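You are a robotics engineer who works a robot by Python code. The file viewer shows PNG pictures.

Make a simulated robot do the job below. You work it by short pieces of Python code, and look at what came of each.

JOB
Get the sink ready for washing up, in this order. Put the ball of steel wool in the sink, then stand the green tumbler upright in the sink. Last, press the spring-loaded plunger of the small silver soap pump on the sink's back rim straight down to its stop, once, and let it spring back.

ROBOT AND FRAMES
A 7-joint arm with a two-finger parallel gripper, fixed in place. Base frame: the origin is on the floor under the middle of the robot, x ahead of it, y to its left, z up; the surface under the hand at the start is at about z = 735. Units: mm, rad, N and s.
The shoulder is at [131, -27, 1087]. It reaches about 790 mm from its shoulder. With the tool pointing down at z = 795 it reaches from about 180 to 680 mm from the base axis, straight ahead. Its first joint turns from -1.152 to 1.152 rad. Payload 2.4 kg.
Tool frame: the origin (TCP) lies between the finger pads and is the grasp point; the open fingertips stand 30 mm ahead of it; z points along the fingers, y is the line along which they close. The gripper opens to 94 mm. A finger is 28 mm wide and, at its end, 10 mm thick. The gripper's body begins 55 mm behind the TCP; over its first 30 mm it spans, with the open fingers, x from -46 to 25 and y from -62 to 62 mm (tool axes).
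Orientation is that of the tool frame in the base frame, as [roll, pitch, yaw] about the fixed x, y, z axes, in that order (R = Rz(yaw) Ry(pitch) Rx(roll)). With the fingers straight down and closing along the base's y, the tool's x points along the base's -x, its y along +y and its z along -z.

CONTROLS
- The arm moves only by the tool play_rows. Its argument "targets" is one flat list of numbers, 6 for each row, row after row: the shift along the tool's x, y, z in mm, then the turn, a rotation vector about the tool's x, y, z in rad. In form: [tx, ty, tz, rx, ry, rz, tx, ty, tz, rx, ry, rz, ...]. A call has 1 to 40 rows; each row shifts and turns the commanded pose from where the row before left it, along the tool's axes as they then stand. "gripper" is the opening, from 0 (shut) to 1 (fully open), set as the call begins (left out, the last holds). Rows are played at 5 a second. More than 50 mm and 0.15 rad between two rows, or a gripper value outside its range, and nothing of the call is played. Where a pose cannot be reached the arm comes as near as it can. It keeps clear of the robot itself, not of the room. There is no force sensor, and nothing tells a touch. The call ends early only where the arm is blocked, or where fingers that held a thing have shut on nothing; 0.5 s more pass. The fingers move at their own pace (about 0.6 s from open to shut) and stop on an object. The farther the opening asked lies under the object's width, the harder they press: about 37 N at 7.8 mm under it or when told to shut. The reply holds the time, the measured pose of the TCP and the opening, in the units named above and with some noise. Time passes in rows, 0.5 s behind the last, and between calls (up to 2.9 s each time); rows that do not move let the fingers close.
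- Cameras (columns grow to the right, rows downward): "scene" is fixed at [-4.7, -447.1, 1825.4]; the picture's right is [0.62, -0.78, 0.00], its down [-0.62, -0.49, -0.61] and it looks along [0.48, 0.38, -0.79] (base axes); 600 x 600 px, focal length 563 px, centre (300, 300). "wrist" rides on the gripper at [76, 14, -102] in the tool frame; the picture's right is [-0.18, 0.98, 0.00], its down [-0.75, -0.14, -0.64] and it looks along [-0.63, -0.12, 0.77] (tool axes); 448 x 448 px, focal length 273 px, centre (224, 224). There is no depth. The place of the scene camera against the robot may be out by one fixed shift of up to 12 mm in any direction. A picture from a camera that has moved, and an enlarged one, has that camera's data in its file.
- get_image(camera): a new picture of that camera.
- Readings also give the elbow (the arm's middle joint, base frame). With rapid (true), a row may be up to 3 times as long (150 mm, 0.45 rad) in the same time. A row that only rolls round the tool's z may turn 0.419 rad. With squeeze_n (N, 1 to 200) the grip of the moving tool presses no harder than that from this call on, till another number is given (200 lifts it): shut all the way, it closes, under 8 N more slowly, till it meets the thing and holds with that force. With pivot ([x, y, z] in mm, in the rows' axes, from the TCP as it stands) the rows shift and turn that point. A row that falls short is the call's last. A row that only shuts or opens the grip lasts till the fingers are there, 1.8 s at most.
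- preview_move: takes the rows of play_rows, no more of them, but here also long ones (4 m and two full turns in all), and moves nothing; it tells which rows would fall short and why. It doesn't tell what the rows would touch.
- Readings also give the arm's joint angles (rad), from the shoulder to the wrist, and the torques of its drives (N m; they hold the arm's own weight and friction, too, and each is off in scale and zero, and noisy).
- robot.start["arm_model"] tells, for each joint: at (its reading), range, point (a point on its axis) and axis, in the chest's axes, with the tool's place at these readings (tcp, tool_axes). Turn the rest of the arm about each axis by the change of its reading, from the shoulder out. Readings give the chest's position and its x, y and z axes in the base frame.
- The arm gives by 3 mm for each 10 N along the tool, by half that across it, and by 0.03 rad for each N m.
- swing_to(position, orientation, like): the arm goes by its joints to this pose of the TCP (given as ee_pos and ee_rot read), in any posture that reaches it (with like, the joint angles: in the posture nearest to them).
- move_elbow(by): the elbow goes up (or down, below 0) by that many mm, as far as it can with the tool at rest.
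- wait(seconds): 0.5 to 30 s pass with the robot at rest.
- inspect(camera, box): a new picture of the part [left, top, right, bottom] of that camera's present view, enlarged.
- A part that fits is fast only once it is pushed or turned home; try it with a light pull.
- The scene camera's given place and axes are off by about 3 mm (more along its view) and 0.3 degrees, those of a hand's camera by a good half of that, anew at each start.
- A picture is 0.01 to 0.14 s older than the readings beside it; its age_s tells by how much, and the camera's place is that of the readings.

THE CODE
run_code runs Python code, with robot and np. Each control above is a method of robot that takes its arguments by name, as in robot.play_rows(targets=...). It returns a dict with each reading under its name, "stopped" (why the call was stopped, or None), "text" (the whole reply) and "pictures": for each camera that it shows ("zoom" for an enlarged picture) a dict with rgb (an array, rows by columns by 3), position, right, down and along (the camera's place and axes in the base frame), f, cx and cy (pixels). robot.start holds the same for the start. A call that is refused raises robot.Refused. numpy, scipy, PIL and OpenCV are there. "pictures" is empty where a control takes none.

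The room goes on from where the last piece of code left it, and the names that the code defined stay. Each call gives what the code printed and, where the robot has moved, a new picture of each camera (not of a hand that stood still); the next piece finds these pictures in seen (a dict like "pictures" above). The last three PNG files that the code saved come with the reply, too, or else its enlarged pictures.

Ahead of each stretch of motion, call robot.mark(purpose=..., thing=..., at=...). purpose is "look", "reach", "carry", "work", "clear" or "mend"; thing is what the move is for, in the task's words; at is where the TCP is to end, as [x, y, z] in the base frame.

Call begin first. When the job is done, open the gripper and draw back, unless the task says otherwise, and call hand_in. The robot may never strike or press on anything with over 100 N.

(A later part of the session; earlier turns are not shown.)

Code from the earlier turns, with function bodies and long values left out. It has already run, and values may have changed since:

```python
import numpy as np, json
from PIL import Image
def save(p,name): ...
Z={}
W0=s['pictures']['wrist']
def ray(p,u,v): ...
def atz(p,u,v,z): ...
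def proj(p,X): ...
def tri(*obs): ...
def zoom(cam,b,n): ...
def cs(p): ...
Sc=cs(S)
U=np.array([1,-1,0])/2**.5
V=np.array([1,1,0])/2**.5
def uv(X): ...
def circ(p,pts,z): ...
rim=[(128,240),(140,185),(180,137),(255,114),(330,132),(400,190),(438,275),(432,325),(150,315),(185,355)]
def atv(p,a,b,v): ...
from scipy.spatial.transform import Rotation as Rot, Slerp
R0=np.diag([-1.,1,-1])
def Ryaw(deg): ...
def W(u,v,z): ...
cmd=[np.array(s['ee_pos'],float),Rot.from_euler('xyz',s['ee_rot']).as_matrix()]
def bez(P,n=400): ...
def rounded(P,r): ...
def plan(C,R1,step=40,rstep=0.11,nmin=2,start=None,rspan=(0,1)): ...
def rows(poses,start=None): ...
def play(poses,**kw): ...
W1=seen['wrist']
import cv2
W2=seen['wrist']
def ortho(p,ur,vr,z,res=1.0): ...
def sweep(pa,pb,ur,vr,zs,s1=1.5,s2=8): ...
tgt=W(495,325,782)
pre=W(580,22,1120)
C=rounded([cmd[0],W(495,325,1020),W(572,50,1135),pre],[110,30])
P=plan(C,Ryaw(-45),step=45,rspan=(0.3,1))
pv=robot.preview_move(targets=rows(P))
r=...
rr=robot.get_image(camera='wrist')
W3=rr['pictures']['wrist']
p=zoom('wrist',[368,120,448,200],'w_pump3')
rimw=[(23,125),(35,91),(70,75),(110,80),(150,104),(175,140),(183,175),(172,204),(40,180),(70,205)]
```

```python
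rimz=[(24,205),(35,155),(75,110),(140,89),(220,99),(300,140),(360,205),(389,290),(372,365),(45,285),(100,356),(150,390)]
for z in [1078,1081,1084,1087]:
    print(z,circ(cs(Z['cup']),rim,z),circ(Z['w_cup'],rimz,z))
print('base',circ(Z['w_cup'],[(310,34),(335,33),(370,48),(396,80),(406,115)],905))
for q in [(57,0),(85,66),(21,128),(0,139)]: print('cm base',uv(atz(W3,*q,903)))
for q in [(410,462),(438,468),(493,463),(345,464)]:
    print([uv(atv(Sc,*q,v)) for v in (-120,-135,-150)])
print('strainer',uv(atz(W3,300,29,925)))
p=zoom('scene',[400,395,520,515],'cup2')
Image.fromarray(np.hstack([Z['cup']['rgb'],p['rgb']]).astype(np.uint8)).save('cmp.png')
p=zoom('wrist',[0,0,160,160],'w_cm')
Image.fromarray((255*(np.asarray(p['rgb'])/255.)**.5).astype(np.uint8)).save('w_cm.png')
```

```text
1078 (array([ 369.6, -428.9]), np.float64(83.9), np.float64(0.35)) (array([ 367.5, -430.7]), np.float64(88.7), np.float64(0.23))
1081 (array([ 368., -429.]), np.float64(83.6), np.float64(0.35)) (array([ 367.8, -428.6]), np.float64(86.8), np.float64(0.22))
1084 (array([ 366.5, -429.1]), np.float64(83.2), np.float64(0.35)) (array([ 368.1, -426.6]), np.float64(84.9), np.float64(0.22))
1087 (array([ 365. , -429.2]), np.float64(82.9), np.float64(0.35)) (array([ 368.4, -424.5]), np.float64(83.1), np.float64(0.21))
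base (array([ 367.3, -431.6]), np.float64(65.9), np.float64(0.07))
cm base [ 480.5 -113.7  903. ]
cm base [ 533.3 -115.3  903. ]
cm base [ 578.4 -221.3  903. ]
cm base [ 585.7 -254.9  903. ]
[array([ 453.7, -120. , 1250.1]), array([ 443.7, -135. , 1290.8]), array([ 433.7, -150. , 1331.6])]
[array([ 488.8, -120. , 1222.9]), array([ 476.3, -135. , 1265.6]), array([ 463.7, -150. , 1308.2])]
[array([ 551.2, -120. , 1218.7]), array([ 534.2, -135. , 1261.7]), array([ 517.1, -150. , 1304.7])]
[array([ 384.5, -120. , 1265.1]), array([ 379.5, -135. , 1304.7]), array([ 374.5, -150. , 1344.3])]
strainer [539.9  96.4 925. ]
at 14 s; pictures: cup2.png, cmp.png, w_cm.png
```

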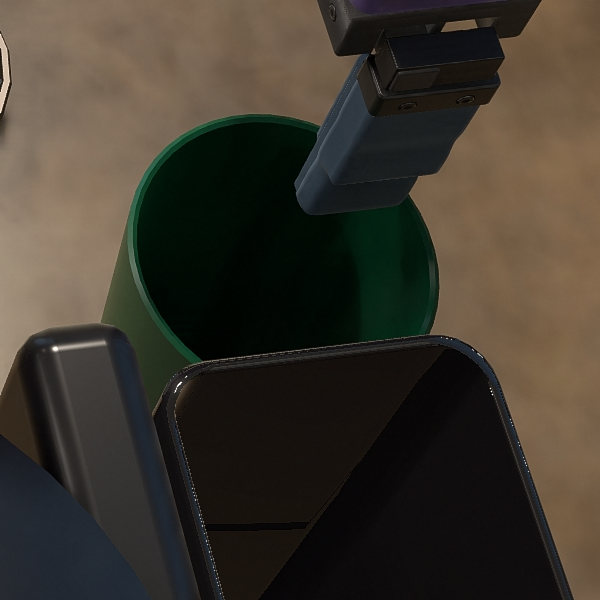

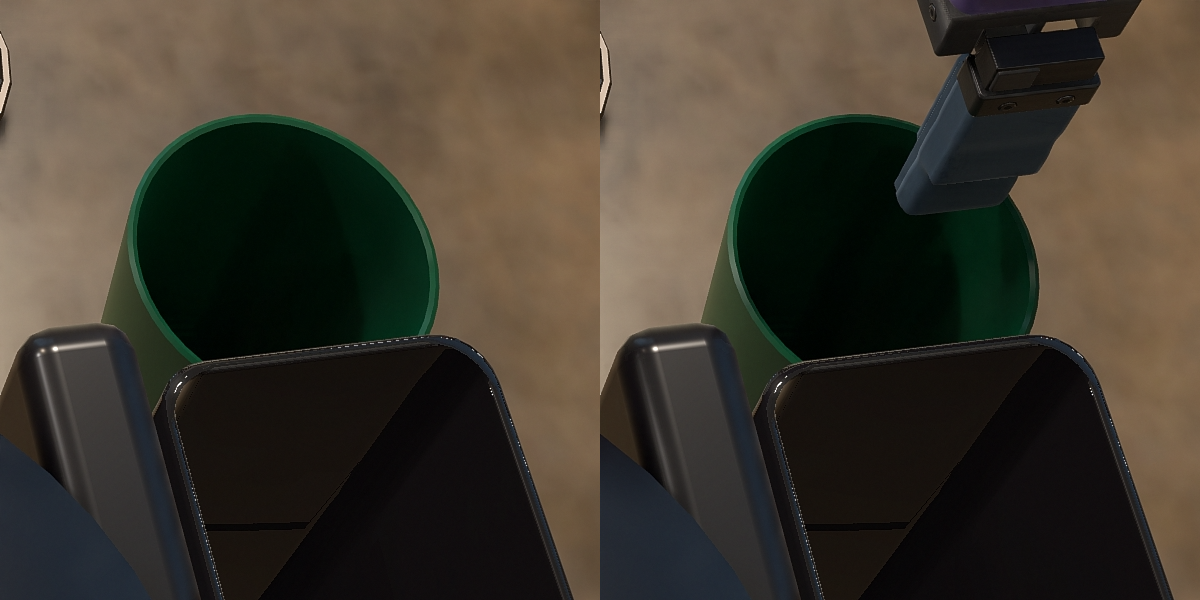

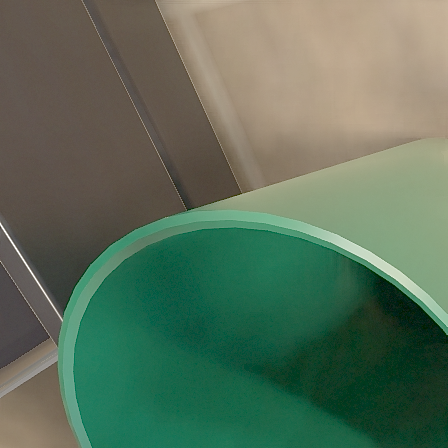

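```python
cmd[0]=np.array(r['ee_pos'],float)
a=np.radians(2.9)
Rt=Rot.from_rotvec(-U*a).as_matrix()@Ryaw(-45)
print('tool z in uv',Rt[:,2]@U,Rt[:,2]@V)
assert Rt[:,2]@V<0
g=W(562.5,-3.7,1074)
C=rounded([cmd[0],W(562.5,-1.5,1119),g],[16])
P=plan(C,Rt,step=20,rspan=(0,0.7))
robot.mark(purpose='reach',thing='green tumbler',at=g.tolist())
r=play(P,gripper=0.5)
print(uv(r['ee_pos']))
```

```text
tool z in uv 1.0185047259860556e-18 -0.0505929400767133
clock: 16.2
ee_pos: [393.9, -397.1, 1078.4]
ee_rot: [-3.09, -0.004, 2.354]
gripper_width: 51.6
joint angles: [0.888, -0.155, 0.529, 1.45, -0.058, 1.171, 0.077]
joint torques: [0.13, -0.28, -7.62, -4.19, -0.12, 0.02, -0.05]
elbow: [211.3, -218.4, 1359.1]
joints allow a turn about the tool's z of: [2.967, -3.142]
chest position: [0.7, -0.0, 1120.7]
chest axes: [[1.0, 0.0, 0.0], [0.0, 1.0, 0.0], [0.0, 0.0, 1.0]]
cmd [ 395.1 -400.4 1074. ] err [-1.2  3.3  4.4]
[ 559.3   -2.3 1078.4]
at 16 s; pictures: scene, wrist
```

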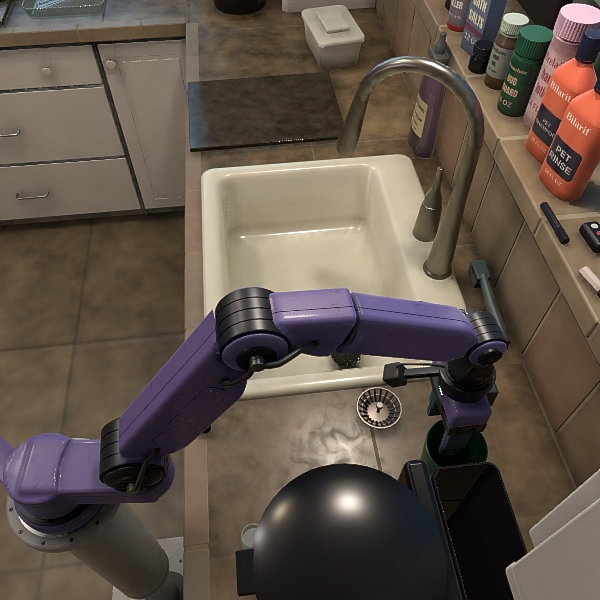

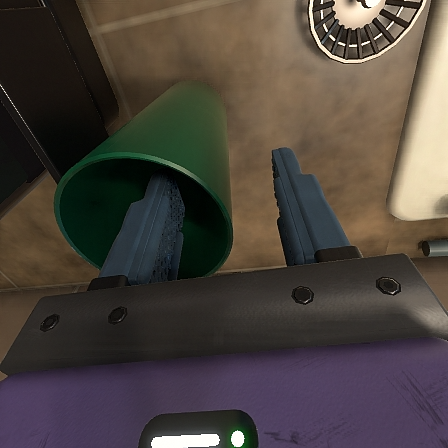

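```python
cmd[0]=g+np.array([-1,3.7,2.7])
W4=seen['wrist']
rim4=[(55,203),(62,175),(90,156),(130,152),(170,162),(205,184),(227,212),(233,238),(224,264),(62,232),(82,260)]
for z in [1080,1083,1086,1089]:
    c=circ(W4,rim4,z);print(z,c,uv([*c[0],z]),circ(Z['w_cup'],rimz,z))
p=zoom('wrist',[40,70,260,290],'w_cup4')
```

```text
1080 (array([ 370.1, -430.7]), np.float64(88.5), np.float64(0.61)) [ 566.3  -42.9 1080. ] (array([ 367.7, -429.3]), np.float64(87.4), np.float64(0.22))
1083 (array([ 369.7, -427.6]), np.float64(85.9), np.float64(0.59)) [ 563.8  -40.9 1083. ] (array([ 368. , -427.3]), np.float64(85.6), np.float64(0.22))
1086 (array([ 369.2, -424.5]), np.float64(83.2), np.float64(0.57)) [ 561.2  -39.1 1086. ] (array([ 368.3, -425.2]), np.float64(83.7), np.float64(0.21))
1089 (array([ 368.8, -421.4]), np.float64(80.5), np.float64(0.55)) [ 558.8  -37.2 1089. ] (array([ 368.6, -423.1]), np.float64(81.8), np.float64(0.21))
at 16 s; pictures: w_cup4.png
```

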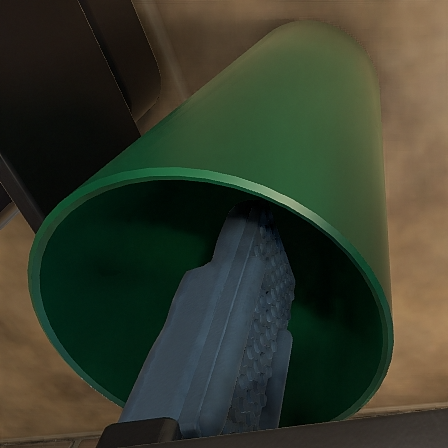

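```python
q=cmd[0]+U*2.5+np.array([0,0,-3])
r=play([(q,cmd[1])]*4,gripper=0.0,squeeze_n=37)
print(uv(r['ee_pos']))
```

```text
clock: 17.1
ee_pos: [394.0, -396.9, 1077.7]
ee_rot: [-3.084, -0.004, 2.353]
gripper_width: 7.0
joint angles: [0.887, -0.154, 0.532, 1.445, -0.061, 1.171, 0.079]
joint torques: [-0.1, -0.05, -5.48, -2.84, 0.07, -0.21, -0.07]
elbow: [212.3, -218.1, 1357.5]
joints allow a turn about the tool's z of: [2.967, -3.142]
chest position: [0.6, 0.1, 1120.7]
chest axes: [[1.0, 0.0, 0.0001], [0.0, 1.0, -0.0001], [-0.0001, 0.0001, 1.0]]
cmd [ 395.9 -398.4 1073.7] err [-1.9  1.5  4. ]
[ 559.3   -2.1 1077.7]
at 17 s; pictures: scene, wrist
```

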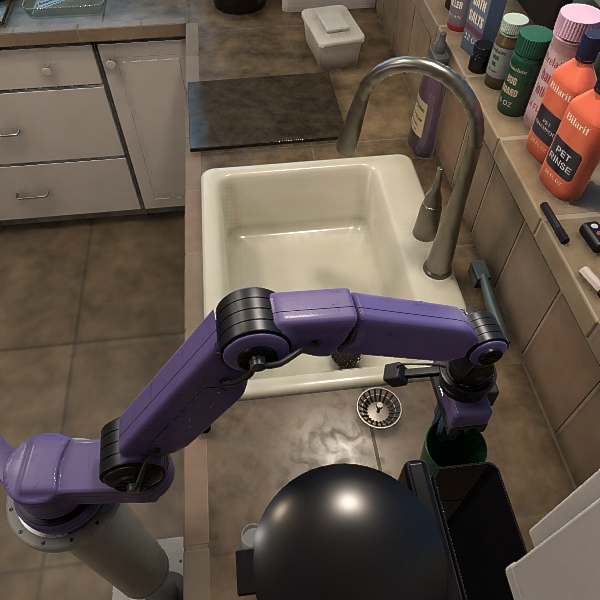

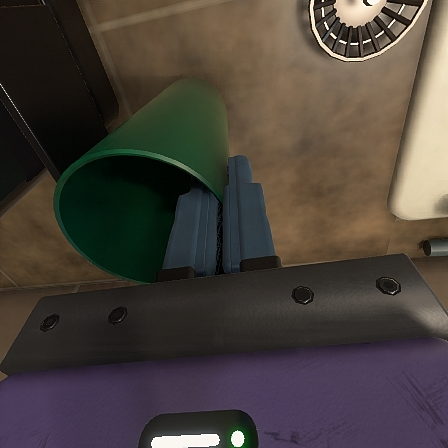

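```python
W5=seen['wrist'];r5=r
tgt=W(370,350,910)
C=rounded([cmd[0],cmd[0]+[0,0,85]+V*5,W(370,350,1160),tgt],[45,100])
P=plan(C,Rt,step=40)
P=P[:-1]+[(tgt+[0,0,3],Rt),(tgt,Rt)]
pv=robot.preview_move(targets=rows(P));print(len(P),pv['text'])
if 'every row' in pv['text']:
    robot.mark(purpose='carry',thing='green tumbler',at=tgt.tolist())
    r=play(P)
```

```text
21 every row is in reach
clock: 21.7
ee_pos: [507.6, -13.9, 909.1]
ee_rot: [-3.089, -0.005, 2.356]
gripper_width: 7.0
joint angles: [0.307, -0.393, 0.747, 1.805, -0.051, 0.635, 0.915]
joint torques: [0.45, 0.04, -7.85, -2.96, -0.03, 0.01, -0.08]
elbow: [342.2, -23.7, 1314.4]
joints allow a turn about the tool's z of: [2.094, -4.014]
chest position: [0.7, -0.0, 1120.7]
chest axes: [[1.0, 0.0, 0.0], [0.0, 1.0, 0.0], [0.0, 0.0, 1.0]]
cmd [509.1 -14.1 910. ] err [-1.5  0.2 -0.9]
at 22 s; pictures: scene, wrist
```

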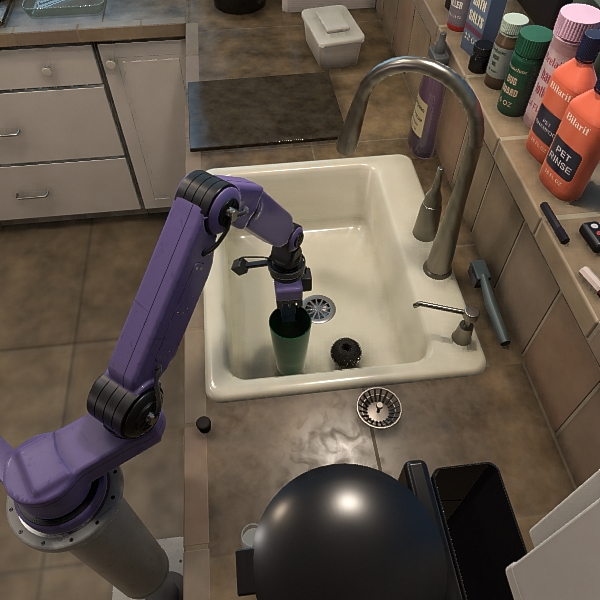

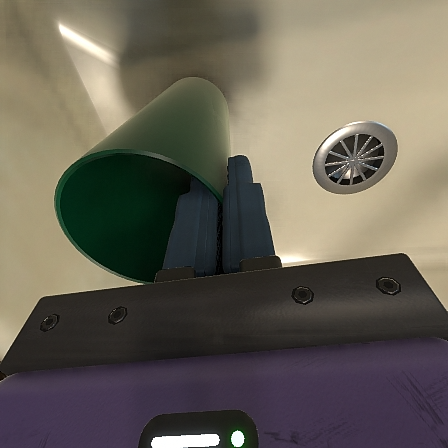

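```python
W6=seen['wrist']
p=zoom('wrist',[305,110,405,210],'w_drain6')
p=zoom('wrist',[130,30,270,170],'w_base6')
p=zoom('scene',[260,285,370,395],'s_base6')
print(tri((cs(Z['s_drain']),300,294),(Z['w_drain'],218,213),(W6,353.5,160)))
print('strainer knob',tri((cs(Z['s_str']),297,270),(Z['w_str'],202,241)))
for W_ in (W3,W4,W5): print(W_['position'])
# counter height from the grout line (const u) : scene vs wrist
for z in (897,900,903,906,909):
    print(z,uv(atz(cs(Z['s_str']),288,590,z)),uv(atz(W5,110,33,z)),uv(atz(W5,200,13,z)),uv(atz(Z['w_str'],50,39,z)))
```

```text
(array([649.1,  11.3, 733.3]), [0.8, 0.7, 0.2])
strainer knob (array([ 425.6, -284.7,  939.7]), [0.7, 0.7])
[ 382.  -332.6 1220.7]
[ 354.7 -328.6 1179.5]
[ 355.2 -329.1 1178.9]
897 [488.2  22.6 897. ] [489.2 -99.1 897. ] [490.2 -18.6 897. ] [493.3  35.8 897. ]
900 [487.6  21.4 900. ] [489.1 -97.8 900. ] [490.2 -18.2 900. ] [491.8  37.  900. ]
903 [487.1  20.3 903. ] [489.1 -96.6 903. ] [490.1 -17.8 903. ] [490.3  38.3 903. ]
906 [486.5  19.1 906. ] [489.  -95.3 906. ] [490.  -17.4 906. ] [488.8  39.5 906. ]
909 [485.9  18.  909. ] [489.  -94.1 909. ] [490.  -17.1 909. ] [487.3  40.8 909. ]
at 22 s; pictures: w_drain6.png, w_base6.png, s_base6.png
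```

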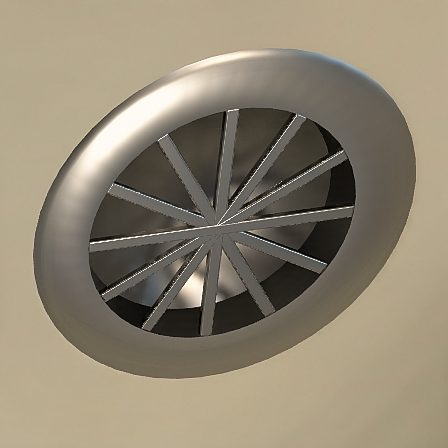

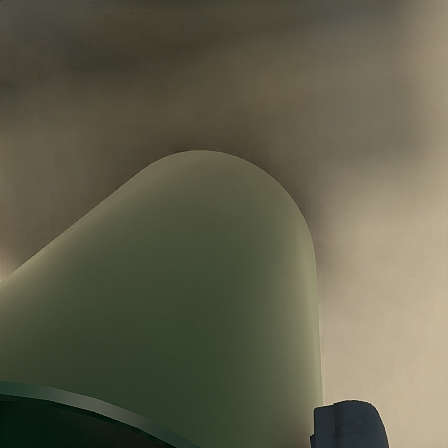

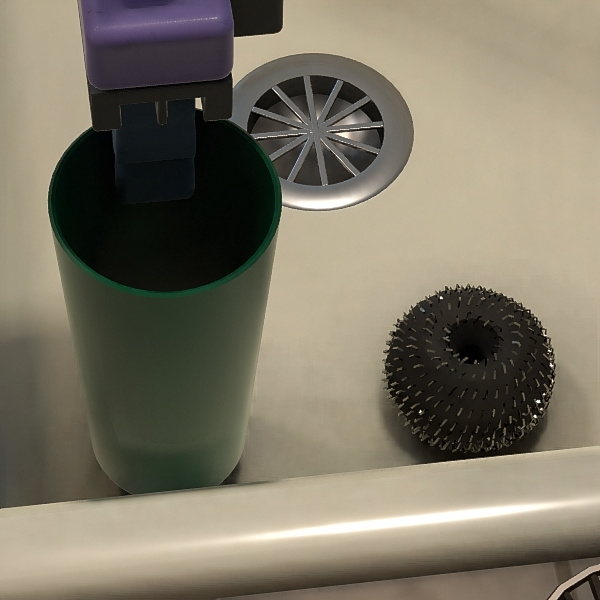

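```python
q=cmd[0]+[0,0,-5]
robot.mark(purpose='carry',thing='green tumbler',at=q.tolist())
r=play([(q,cmd[1])])
# pump geometry
Zp=cs(Z['pump'])
print('cone top',tri((Zp,383,277),(Z['w_pump3'],392,302)))
print('cone base',tri((Zp,358,337),(Z['w_pump3'],275,203)))
```

```text
clock: 22.3
ee_pos: [508.8, -14.1, 905.5]
ee_rot: [-3.089, -0.005, 2.356]
gripper_width: 7.0
joint angles: [0.305, -0.391, 0.757, 1.803, -0.051, 0.627, 0.915]
joint torques: [0.41, -0.27, -8.16, -2.54, 0.03, 0.07, -0.09]
elbow: [347.0, -22.9, 1315.1]
joints allow a turn about the tool's z of: [2.094, -4.014]
chest position: [0.7, -0.0, 1120.7]
chest axes: [[1.0, 0.0, 0.0], [0.0, 1.0, 0.0], [0.0, 0.0, 1.0]]
cmd [509.1 -14.1 905. ] err [-0.3  0.   0.5]
cone top (array([ 643.8, -325.4,  970.2]), [1.1, 1.1])
cone base (array([ 647. , -324.9,  926.4]), [0.9, 0.9])
at 22 s; pictures: scene, wrist
```

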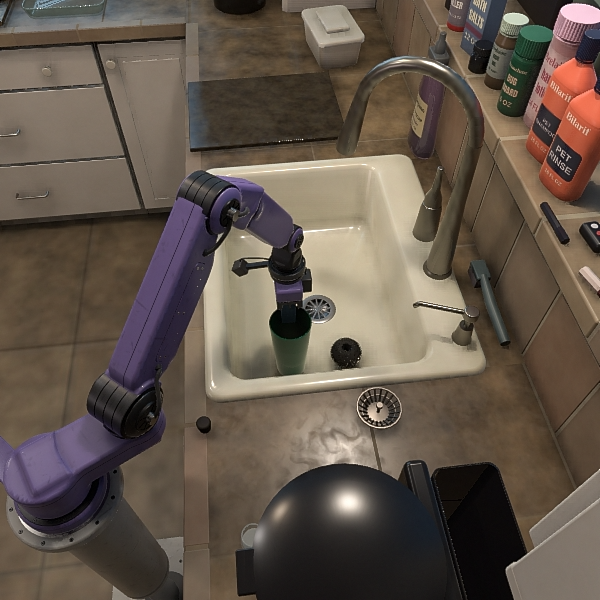

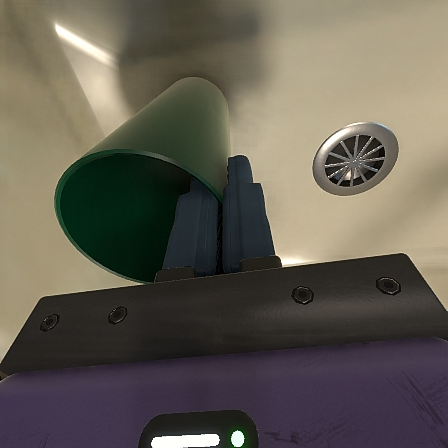

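```python
q=cmd[0]+[0,0,-5]
robot.mark(purpose='carry',thing='green tumbler',at=q.tolist())
r=play([(q,cmd[1])])
```

```text
clock: 23.0
ee_pos: [508.1, -14.6, 899.6]
ee_rot: [-3.089, -0.005, 2.356]
gripper_width: 7.0
joint angles: [0.305, -0.389, 0.775, 1.798, -0.052, 0.614, 0.915]
joint torques: [0.47, 0.14, -7.97, -3.15, 0.0, 0.08, -0.1]
elbow: [348.9, -22.1, 1307.9]
joints allow a turn about the tool's z of: [2.094, -4.014]
chest position: [0.7, -0.0, 1120.7]
chest axes: [[1.0, 0.0, 0.0], [0.0, 1.0, 0.0], [0.0, 0.0, 1.0]]
cmd [509.1 -14.1 900. ] err [-1.  -0.5 -0.4]
at 23 s; pictures: scene, wrist
```

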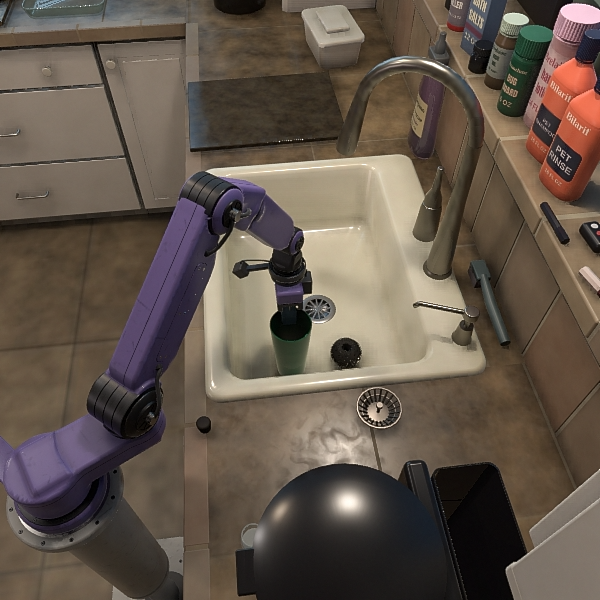

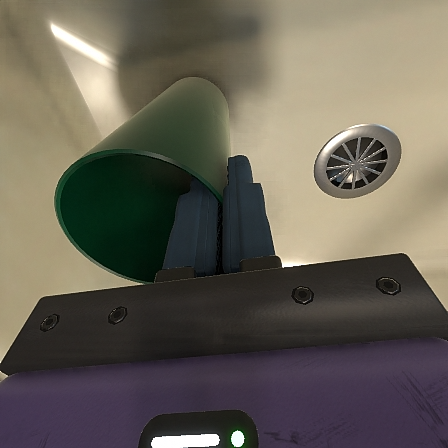

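```python
W7=seen['wrist']
p=zoom('scene',[260,285,370,395],'s_base7')
vw=np.array([578.4,-119.6,0])@V
print('wool centre now',uv(atv(cs(p),471,369,vw)),'hole',uv(atv(cs(p),474,340,vw)))
print('wool centre before',uv(atv(cs(Z['wool']),352,267,np.array([286,-123.5,0])@V)))
# tumbler rim & base in scene
for nm in ('s_base6','s_base7'):
    im=np.asarray(Z[nm]['rgb']).astype(np.uint8)
Image.fromarray(np.hstack([Z['s_base6']['rgb'],Z['s_base7']['rgb']]).astype(np.uint8)).save('cmp.png')
zs=np.arange(890,925,1.)
print(sweep(cs(Z['cup']),W3,(625,690),(40,100),zs,1.5,8))
print(sweep(W0,W3,(555,650),(20,120),zs,2,10))
print(sweep(W0,W5,(490,600),(5,55),zs,2,10))
print(sweep(W1,W2,(235,320),(10,65),zs,1,6))
print('cap',tri((W1,329,43),(W2,410,58)))
```

```text
wool centre now [493.9 324.4 753.8] hole [493.7 324.4 775.6]
wool centre before [288.8 114.9 926. ]
(np.float64(906.0), 0.28)
(np.float64(916.0), 0.83)
(np.float64(890.0), 0.21)
(np.float64(919.0), -0.07)
cap (array([215.7, -66.7, 937. ]), [0.6, 0.6])
at 23 s; pictures: s_base7.png, cmp.png
```

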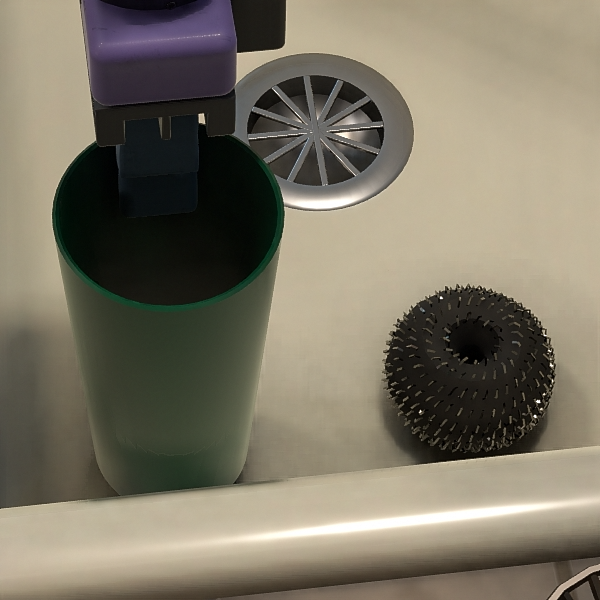

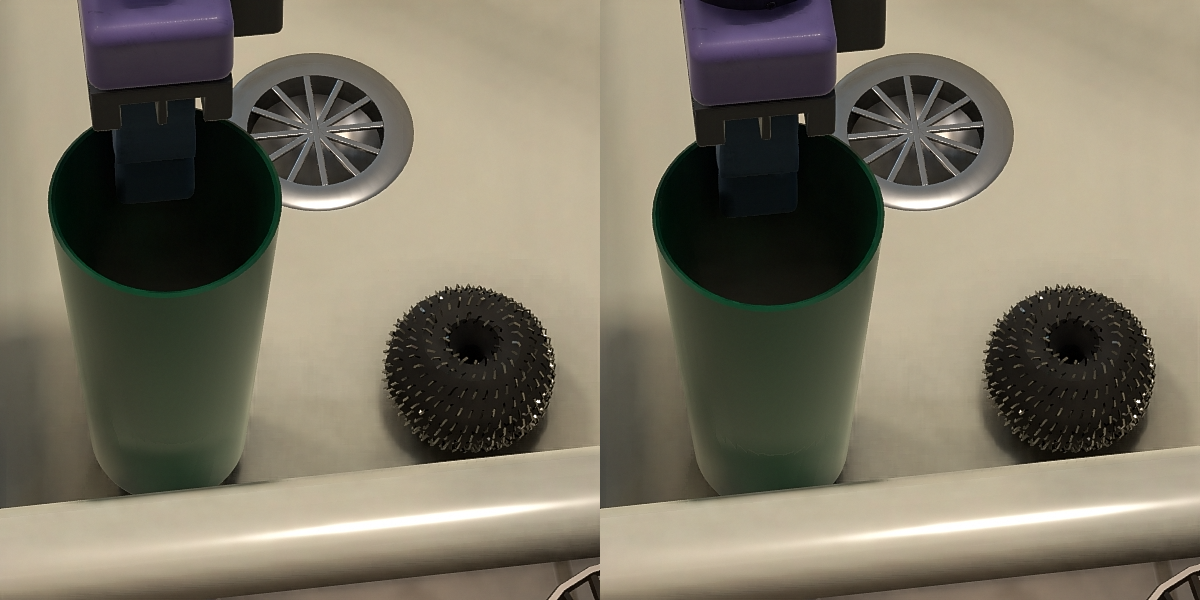

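```python
q=cmd[0]+[0,0,-7]
robot.mark(purpose='carry',thing='green tumbler',at=q.tolist())
r=play([(q,cmd[1])])
```

```text
clock: 23.5
ee_pos: [510.4, -13.3, 896.4]
ee_rot: [-3.085, -0.001, 2.353]
gripper_width: 7.0
joint angles: [0.302, -0.389, 0.784, 1.791, -0.058, 0.613, 0.923]
joint torques: [1.07, 0.85, -3.35, -1.13, -0.02, -0.08, -0.14]
elbow: [353.1, -18.8, 1307.9]
joints allow a turn about the tool's z of: [2.094, -4.014]
chest position: [0.5, -0.0, 1120.7]
chest axes: [[1.0, 0.0, 0.0002], [0.0, 1.0, 0.0], [-0.0002, 0.0, 1.0]]
cmd [509.1 -14.1 893. ] err [1.3 0.8 3.4]
at 24 s; pictures: scene, wrist
```

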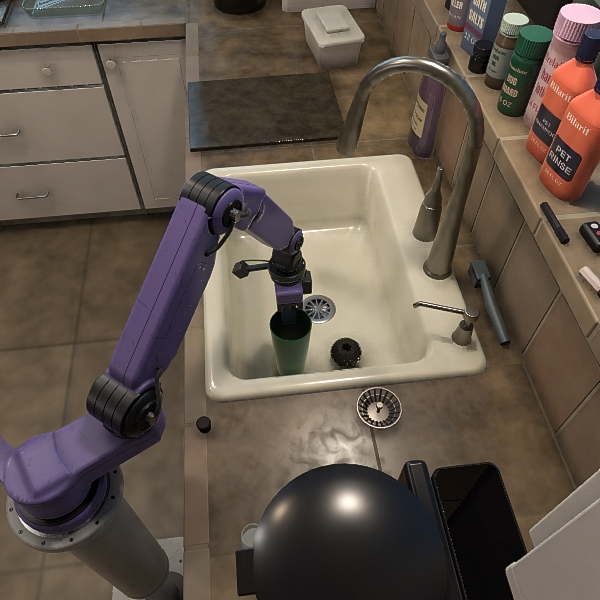

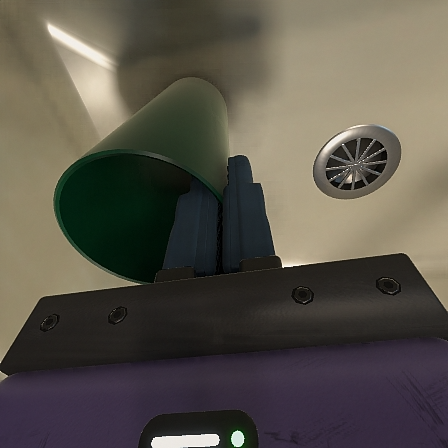

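```python
up=cmd[0]+np.array([0,0,72])+V*3
robot.mark(purpose='clear',thing='green tumbler',at=up.tolist())
q=cmd[0]+[0.5,0.3,2]
P=[(q,cmd[1])]*4+plan(np.array([q,up]),cmd[1],step=30,start=(q,cmd[1]))
r=play(P,gripper=0.42)
for px in [(411,206),(402,232),(383,277),(358,337)]:
    o,d=ray(Zp,*px);t=(np.array([644.5,-325.2])-o[:2])@d[:2]/(d[:2]@d[:2]);X=o+t*d
    print(px,X.round(1),uv(X),'mm/px',((X-o)@Zp['along']/Zp['f']).round(3))
print('wall',uv(atz(Sc,530,382,912)),uv(atz(Sc,556,435,912)))
```

```text
clock: 25.6
ee_pos: [509.9, -11.9, 964.4]
ee_rot: [-3.085, -0.003, 2.353]
gripper_width: 39.6
joint angles: [0.29, -0.375, 0.621, 1.777, -0.047, 0.789, 0.908]
joint torques: [0.11, -0.32, -7.88, -3.49, -0.01, 0.16, -0.08]
elbow: [316.9, -21.8, 1342.4]
joints allow a turn about the tool's z of: [2.094, -4.014]
chest position: [0.7, -0.0, 1120.7]
chest axes: [[1.0, 0.0, 0.0], [0.0, 1.0, 0.0], [0.0, 0.0, 1.0]]
cmd [511.2 -12.  965. ] err [-1.3  0.1 -0.6]
(411, 206) [ 644.6 -325.8 1011.8] [ 686.2  225.5 1011.8] mm/px 0.354
(402, 232) [ 644.7 -326.3  996.4] [686.6 225.2 996.4] mm/px 0.359
(383, 277) [ 644.7 -326.1  968.2] [686.4 225.3 968.2] mm/px 0.367
(358, 337) [ 644.6 -325.9  928.6] [686.3 225.4 928.6] mm/px 0.378
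wall [788.7 126.6 912. ] [795.6  22.5 912. ]
at 26 s; pictures: scene, wrist
```

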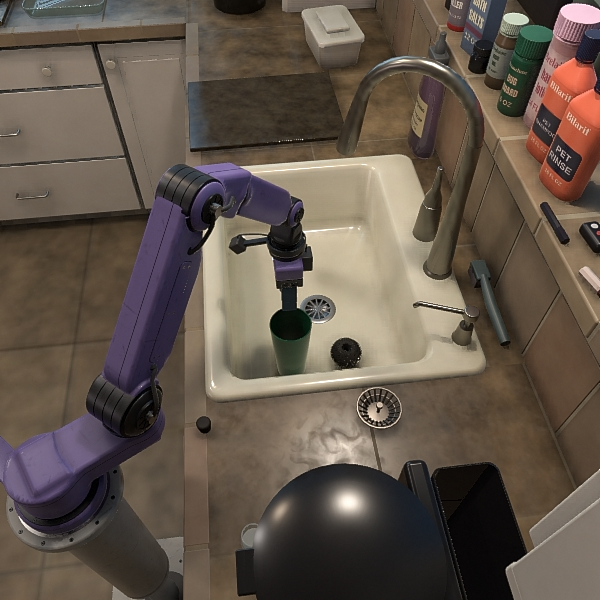

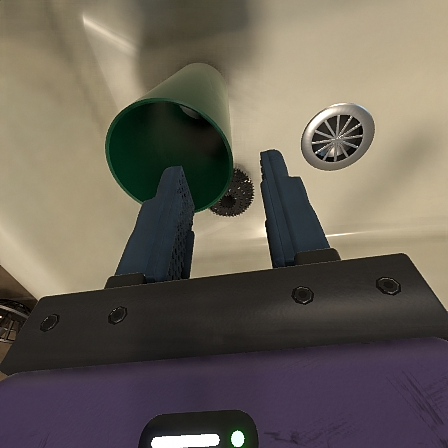

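```python
head=np.array([644.6,-325.5,1012.])
def Rlean(yaw,lean): return Rot.from_euler('z',yaw,degrees=True).as_matrix()@Rot.from_euler('y',-lean,degrees=True).as_matrix()@R0
tip=np.array([11.,0,30])
for lean in (0,5,8,12,15):
    Rp=Rlean(-32,lean);pre=head+[0,0,25]-Rp@tip
    C=rounded([cmd[0],W(420,285,1070),pre+[0,0,10]-U*40,pre],[70,20])
    P=plan(C,Rp,step=42)
    print(lean,Rp[:,2].round(2),pre.round(),len(P),robot.preview_move(targets=rows(P+[(pre-[0,0,55],Rp)]))['text'])
```

```text
0 [ 0.  0. -1.] [ 654. -331. 1067.] 13 would fall short: row 11, 12, 13, 14 (row 11: the arm is stretched; short by 33.0 mm and 0.017 rad; no clear posture reaches the last pose from here; it does with the tool turned by [0.122, -0.506, 0.0] rad about the base axes)
5 [ 0.07 -0.05 -1.  ] [ 652. -330. 1068.] 13 would fall short: row 11, 12, 13, 14 (row 11: the arm is stretched; short by 11.0 mm and 0.0 rad; no clear posture reaches the last pose from here; it does with the tool turned by [0.052, -0.262, 0.017] rad about the base axes)
8 [ 0.12 -0.07 -0.99] [ 650. -329. 1068.] 12 would fall short: row 11, 12, 13 (row 11: the arm is stretched; short by 20.0 mm and 0.017 rad; no clear posture reaches the last pose from here; it does with the tool turned by [0.052, -0.262, 0.017] rad about the base axes)
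12 [ 0.18 -0.11 -0.98] [ 648. -328. 1069.] 12 would fall short: row 12 (row 12: the arm can't take that pose from this posture; short by 8.0 mm and 0.0 rad; another posture of the arm reaches the last pose)
15 [ 0.22 -0.14 -0.97] [ 647. -327. 1069.] 12 every row is in reach
at 26 s; pictures: scene, wrist
```

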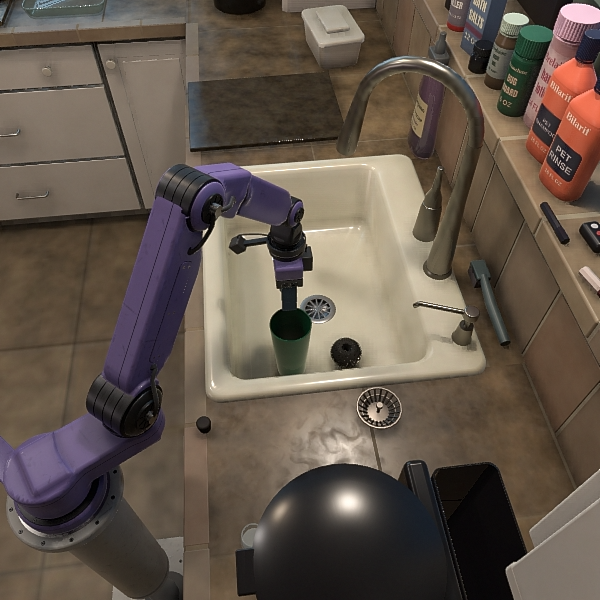

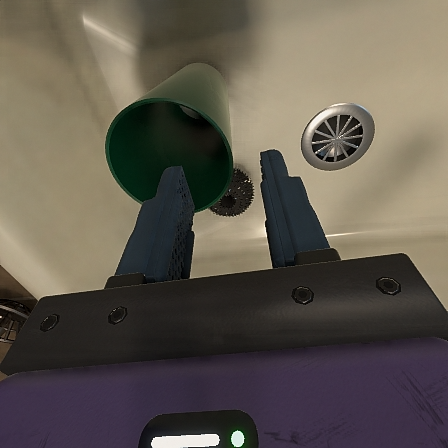

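```python
tip=np.array([12.,0,30])
Rp=Rlean(-32,19);pre=head+[0,0,25]-Rp@tip
C=rounded([cmd[0],W(430,285,1072),pre],[80])
P=plan(C,Rp,step=42,rspan=(0,0.85))
pv=robot.preview_move(targets=rows(P+[(pre-[0,0,60],Rp)]));print(len(P),pv['text'])
if 'every row' in pv['text']:
    robot.mark(purpose='reach',thing='plunger of the soap pump',at=pre.tolist())
    r=play(P,gripper=0.0)
    W8=r['pictures'].get('wrist')
    zoom('scene',[410,260,510,360],'s_p8');zoom('wrist',[164,70,284,190],'w_p8')
```

```text
12 every row is in reach
clock: 28.5
ee_pos: [644.5, -326.5, 1067.6]
ee_rot: [-3.138, 0.327, 2.583]
gripper_width: 0.0
joint angles: [0.565, -0.134, 0.974, 0.723, -0.049, 1.122, 0.141]
joint torques: [-0.21, -0.05, -10.61, -4.52, -0.14, -0.39, -0.02]
elbow: [343.2, -177.8, 1262.2]
joints allow a turn about the tool's z of: [2.967, -3.142]
chest position: [0.7, -0.0, 1120.7]
chest axes: [[1.0, 0.0, 0.0], [0.0, 1.0, 0.0], [0.0, 0.0, 1.0]]
cmd [ 645.9 -326.3 1069.3] err [-1.4 -0.2 -1.7]
at 28 s; pictures: scene, wrist, s_p8.png, w_p8.png
```

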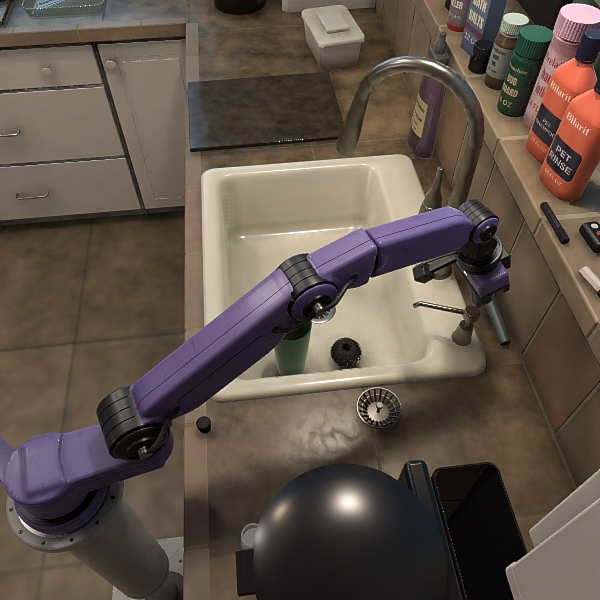

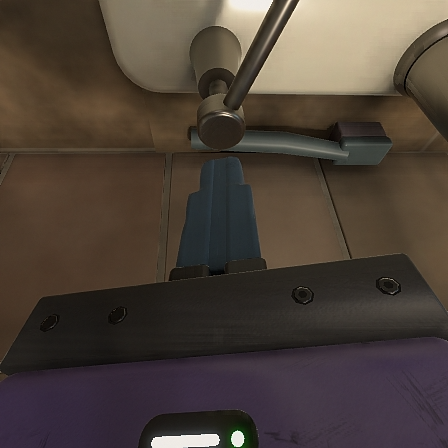

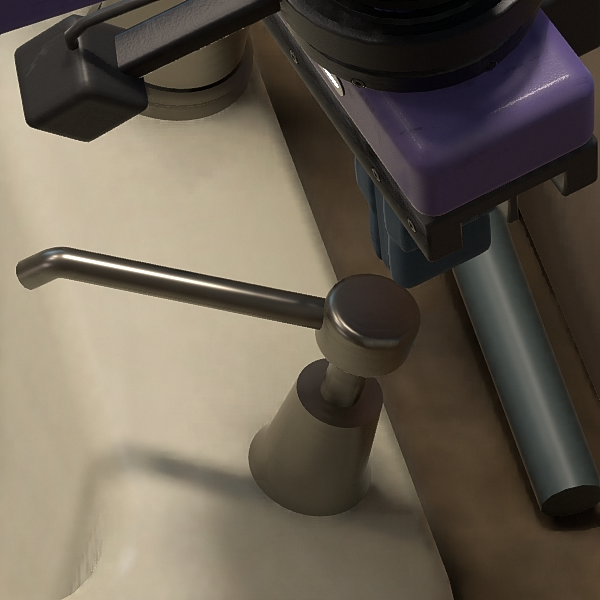

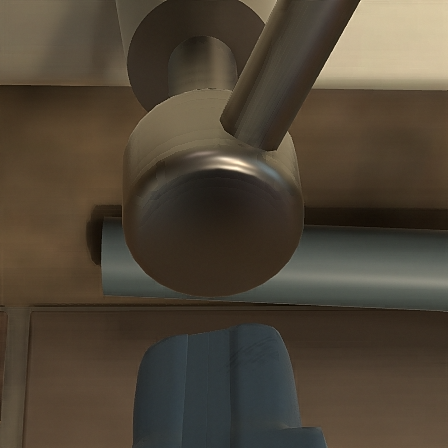

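```python
a,b=cs(Z['s_p8']),Z['w_p8']
print('head top',tri((a,374,307),(b,214,232)))
print('cone top',tri((a,340,393),(b,202,62)),tri((a,340,393),(b,202,62),(Z['w_pump3'],392,302)))
Rm=Rot.from_euler('xyz',r['ee_rot']).as_matrix()
for x in (10,12,14):
    T=np.array(r['ee_pos'])+Rm@[x,0,30];print(x,T.round(1),proj(a,T).round(),proj(b,T).round())
print('tip edge',tri((a,397,273),(b,212,330)))
def draw(p,circs,name):
    im=np.ascontiguousarray(np.asarray(p['rgb']).astype(np.uint8)).copy()
    t=np.linspace(0,2*np.pi,60)
    for c,rad in circs:
        q=proj(p,np.array(c)+np.c_[rad*np.cos(t),rad*np.sin(t),0*t])
        cv2.polylines(im,[q.round().astype(np.int32)],True,(255,0,0),1)
    Image.fromarray(im).save(name)
```

```text
head top (array([ 646.9, -325.6, 1009.7]), [0.3, 0.3])
cone top (array([ 647.3, -325.6,  964.4]), [0.2, 0.2]) (array([ 646.3, -325. ,  967.1]), [1.2, 0.6, 1.3])
10 [ 644.6 -326.7 1036. ] [396. 259.] [206. 350.]
12 [ 643.  -325.7 1035.3] [390. 262.] [203. 337.]
14 [ 641.4 -324.7 1034.7] [384. 265.] [201. 324.]
tip edge (array([ 647.3, -328. , 1028.5]), [0.6, 0.6])
at 28 s; pictures: none, as the robot has not moved
```

```python
top=cmd[0]+np.array([3,-0.5,0])
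end=top+[0,0,-27-25]
zs_=[-8,-17,-24,-30,-36,-42,-48,-52]
P=[(top+[0,0,z],Rp) for z in zs_]
robot.mark(purpose='work',thing='plunger of the soap pump',at=end.tolist())
r=play(P)
zoom('scene',[410,260,510,360],'s_p9');zoom('wrist',[164,70,284,190],'w_p9')
Rm=Rot.from_euler('xyz',r['ee_rot']).as_matrix();print(np.array(r['ee_pos'])+Rm@[13,0,30])
```

```text
clock: 30.2
ee_pos: [647.6, -326.3, 1027.8]
ee_rot: [-3.138, 0.339, 2.584]
gripper_width: 0.0
joint angles: [0.569, -0.143, 1.004, 0.812, -0.058, 0.991, 0.155]
joint torques: [-0.09, -0.8, 1.26, 2.07, 0.27, 0.2, -0.02]
elbow: [347.7, -181.2, 1255.5]
joints allow a turn about the tool's z of: [2.967, -3.142]
chest position: [0.3, 0.2, 1120.7]
chest axes: [[1.0, 0.0, 0.0004], [0.0, 1.0, -0.0002], [-0.0004, 0.0002, 1.0]]
cmd [ 648.9 -326.8 1017.3] err [-1.3  0.5 10.5]
[ 645.60502593 -325.18295092  995.18447793]
at 31 s; pictures: scene, wrist, s_p9.png, w_p9.png
```

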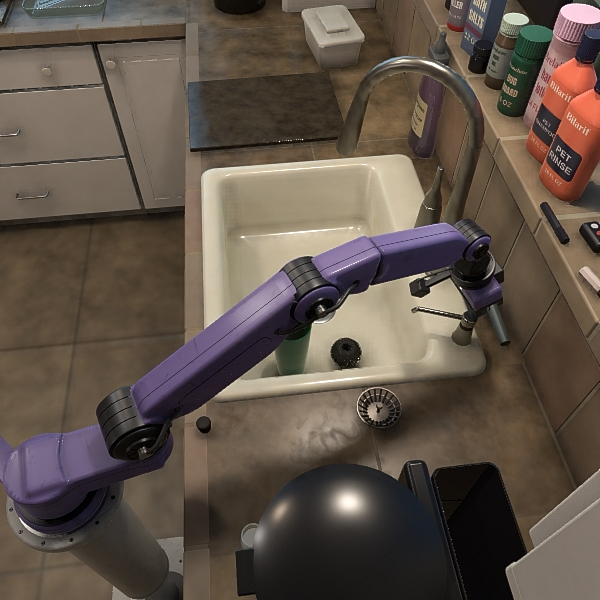

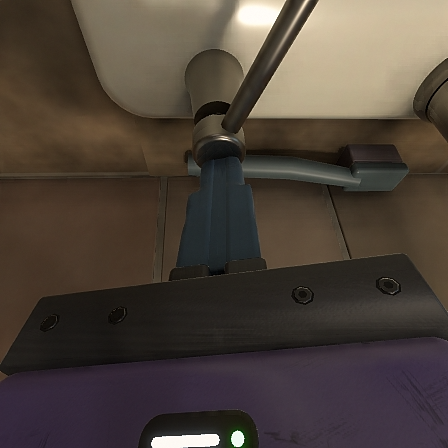

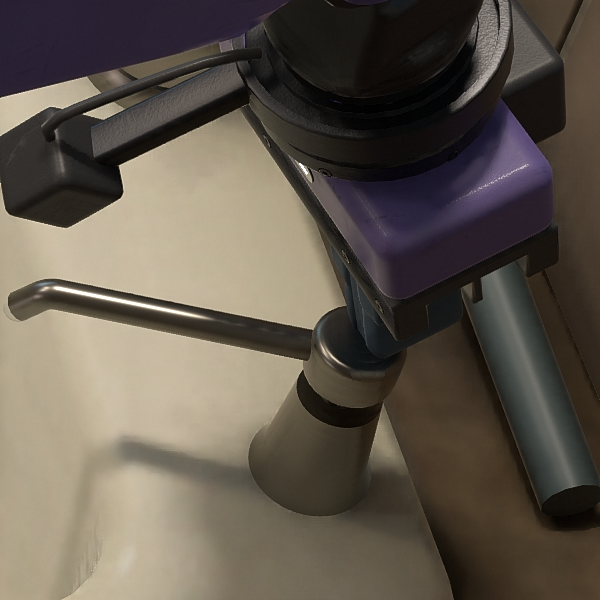

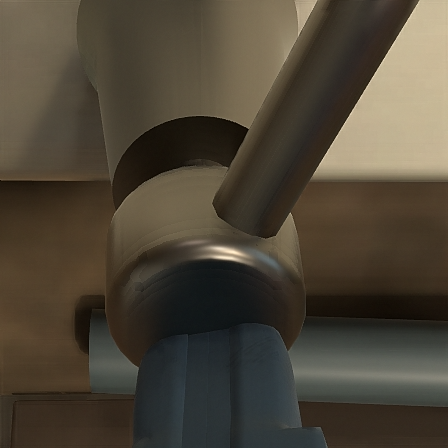

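```python
end=cmd[0]+[0,0,-7]
robot.mark(purpose='work',thing='plunger of the soap pump',at=end.tolist())
r=play([(cmd[0]+[0,0,-3.5],Rp),(end,Rp)])
zoom('scene',[410,260,510,360],'s_p10');zoom('wrist',[164,70,284,190],'w_p10')
Rm=Rot.from_euler('xyz',r['ee_rot']).as_matrix();print(np.array(r['ee_pos'])+Rm@[13,0,30])
def nozzle(nm):
    t=np.asarray(Z['s_p8']['rgb']).astype(np.uint8)[238:292,28:110]
    m=cv2.matchTemplate(np.asarray(Z[nm]['rgb']).astype(np.uint8)[225:380,0:140],t,cv2.TM_CCOEFF_NORMED)
    _,v,_,l=cv2.minMaxLoc(m);return l[0]-28,l[1]+225-238,round(v,2)
print(nozzle('s_p9'),nozzle('s_p10'))
```

```text
clock: 31.8
ee_pos: [647.5, -326.3, 1027.7]
ee_rot: [-3.139, 0.339, 2.584]
gripper_width: 0.0
joint angles: [0.569, -0.141, 1.004, 0.81, -0.056, 0.99, 0.155]
joint torques: [-0.29, -0.1, 7.04, 4.65, 0.28, -0.04, -0.09]
elbow: [347.7, -181.2, 1255.5]
joints allow a turn about the tool's z of: [2.967, -3.142]
chest position: [-0.8, 0.6, 1120.4]
chest axes: [[1.0, 0.0, 0.0007], [0.0, 1.0, -0.0003], [-0.0007, 0.0003, 1.0]]
cmd [ 648.9 -326.8 1010.3] err [-1.4  0.5 17.4]
[ 645.52092638 -325.15751142  995.08439043]
(-8, 32, 0.98) (-9, 32, 0.98)
at 32 s; pictures: scene, wrist, s_p10.png, w_p10.png
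```

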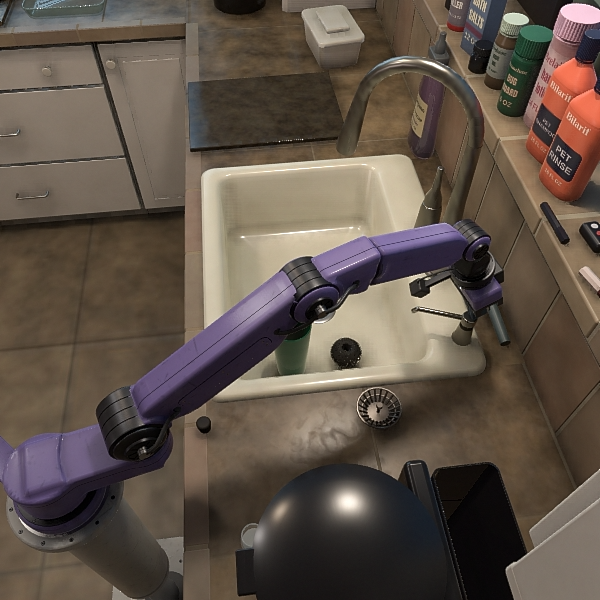

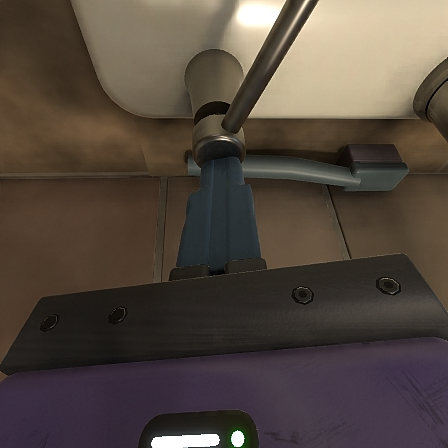

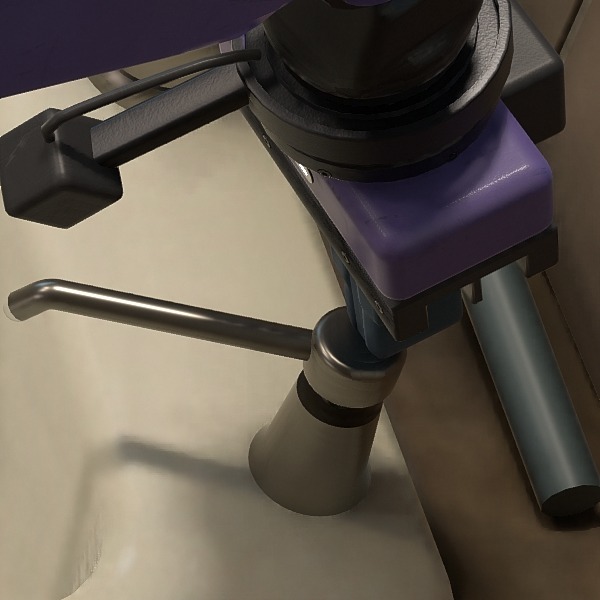

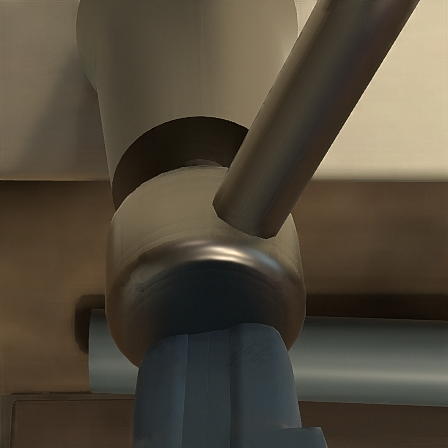

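```python
fin=W(520,190,1180)
P1=[(cmd[0]+[0,0,z],Rp) for z in (12,24,36,50,62)]
P2=plan(bez([P1[-1][0],P1[-1][0]+[-35,22,50],fin]),Rlean(-32,5),step=42,start=P1[-1])
pv=robot.preview_move(targets=rows(P1+P2));print(pv['text'])
robot.mark(purpose='clear',thing='plunger of the soap pump',at=fin.tolist())
r=play(P1)
if 'every row' in pv['text'] and r['stopped'] is None:
    r=play(P2,gripper=1.0)
zoom('scene',[410,260,510,360],'s_p11');print(nozzle('s_p11'))
```

```text
every row is in reach
clock: 33.3
ee_pos: [648.8, -328.1, 1071.0]
ee_rot: [-3.137, 0.328, 2.583]
gripper_width: 0.0
joint angles: [0.543, -0.105, 1.007, 0.641, -0.047, 1.171, 0.134]
joint torques: [0.03, -0.16, -10.45, -4.59, -0.07, -0.42, -0.06]
elbow: [350.5, -177.0, 1254.4]
joints allow a turn about the tool's z of: [2.967, -3.142]
chest position: [-0.0, 0.2, 1120.5]
chest axes: [[1.0, 0.0, 0.0], [0.0, 1.0, 0.0], [0.0, 0.0, 1.0]]
cmd [ 648.9 -326.8 1072.3] err [-0.1 -1.3 -1.3]
clock: 35.3
ee_pos: [501.0, -233.6, 1179.5]
ee_rot: [-3.141, 0.091, 2.585]
gripper_width: 94.0
joint angles: [0.614, -0.244, 0.382, 1.3, -0.017, 1.37, 0.19]
joint torques: [0.45, -0.14, -6.85, -4.67, 0.03, 0.02, -0.11]
elbow: [231.5, -127.0, 1377.9]
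joints allow a turn about the tool's z of: [2.967, -3.316]
chest position: [-0.0, 0.2, 1120.5]
chest axes: [[1.0, 0.0, 0.0], [0.0, 1.0, 0.0], [0.0, 0.0, 1.0]]
cmd [ 502.  -233.3 1180. ] err [-1.  -0.3 -0.5]
(30, 6, 0.67)
at 35 s; pictures: scene, wrist, s_p11.png
```

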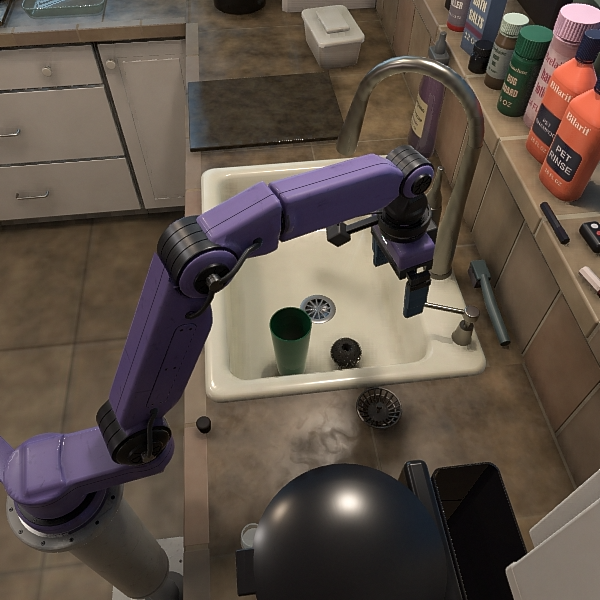

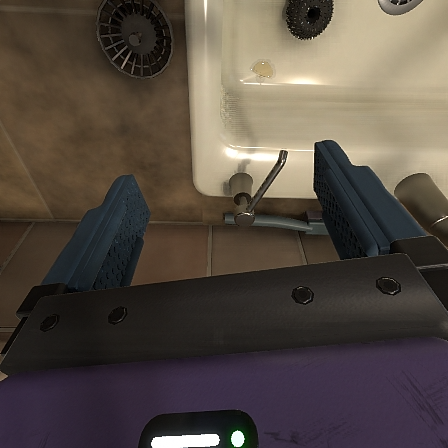

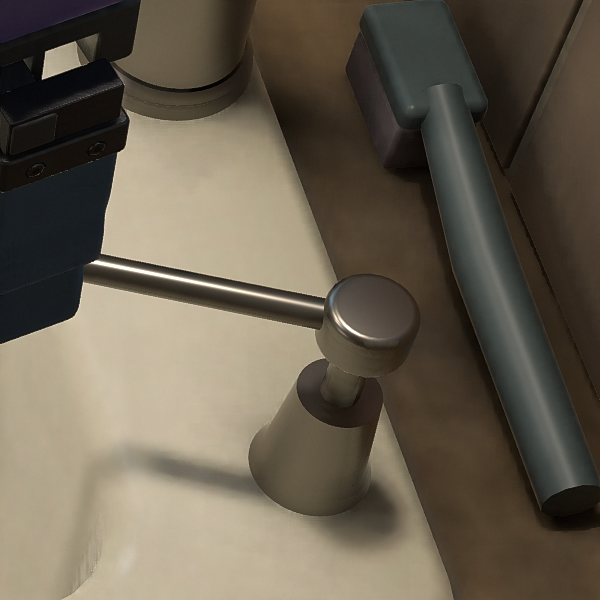

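Request:
hand_in()

```text
Handed in.
```

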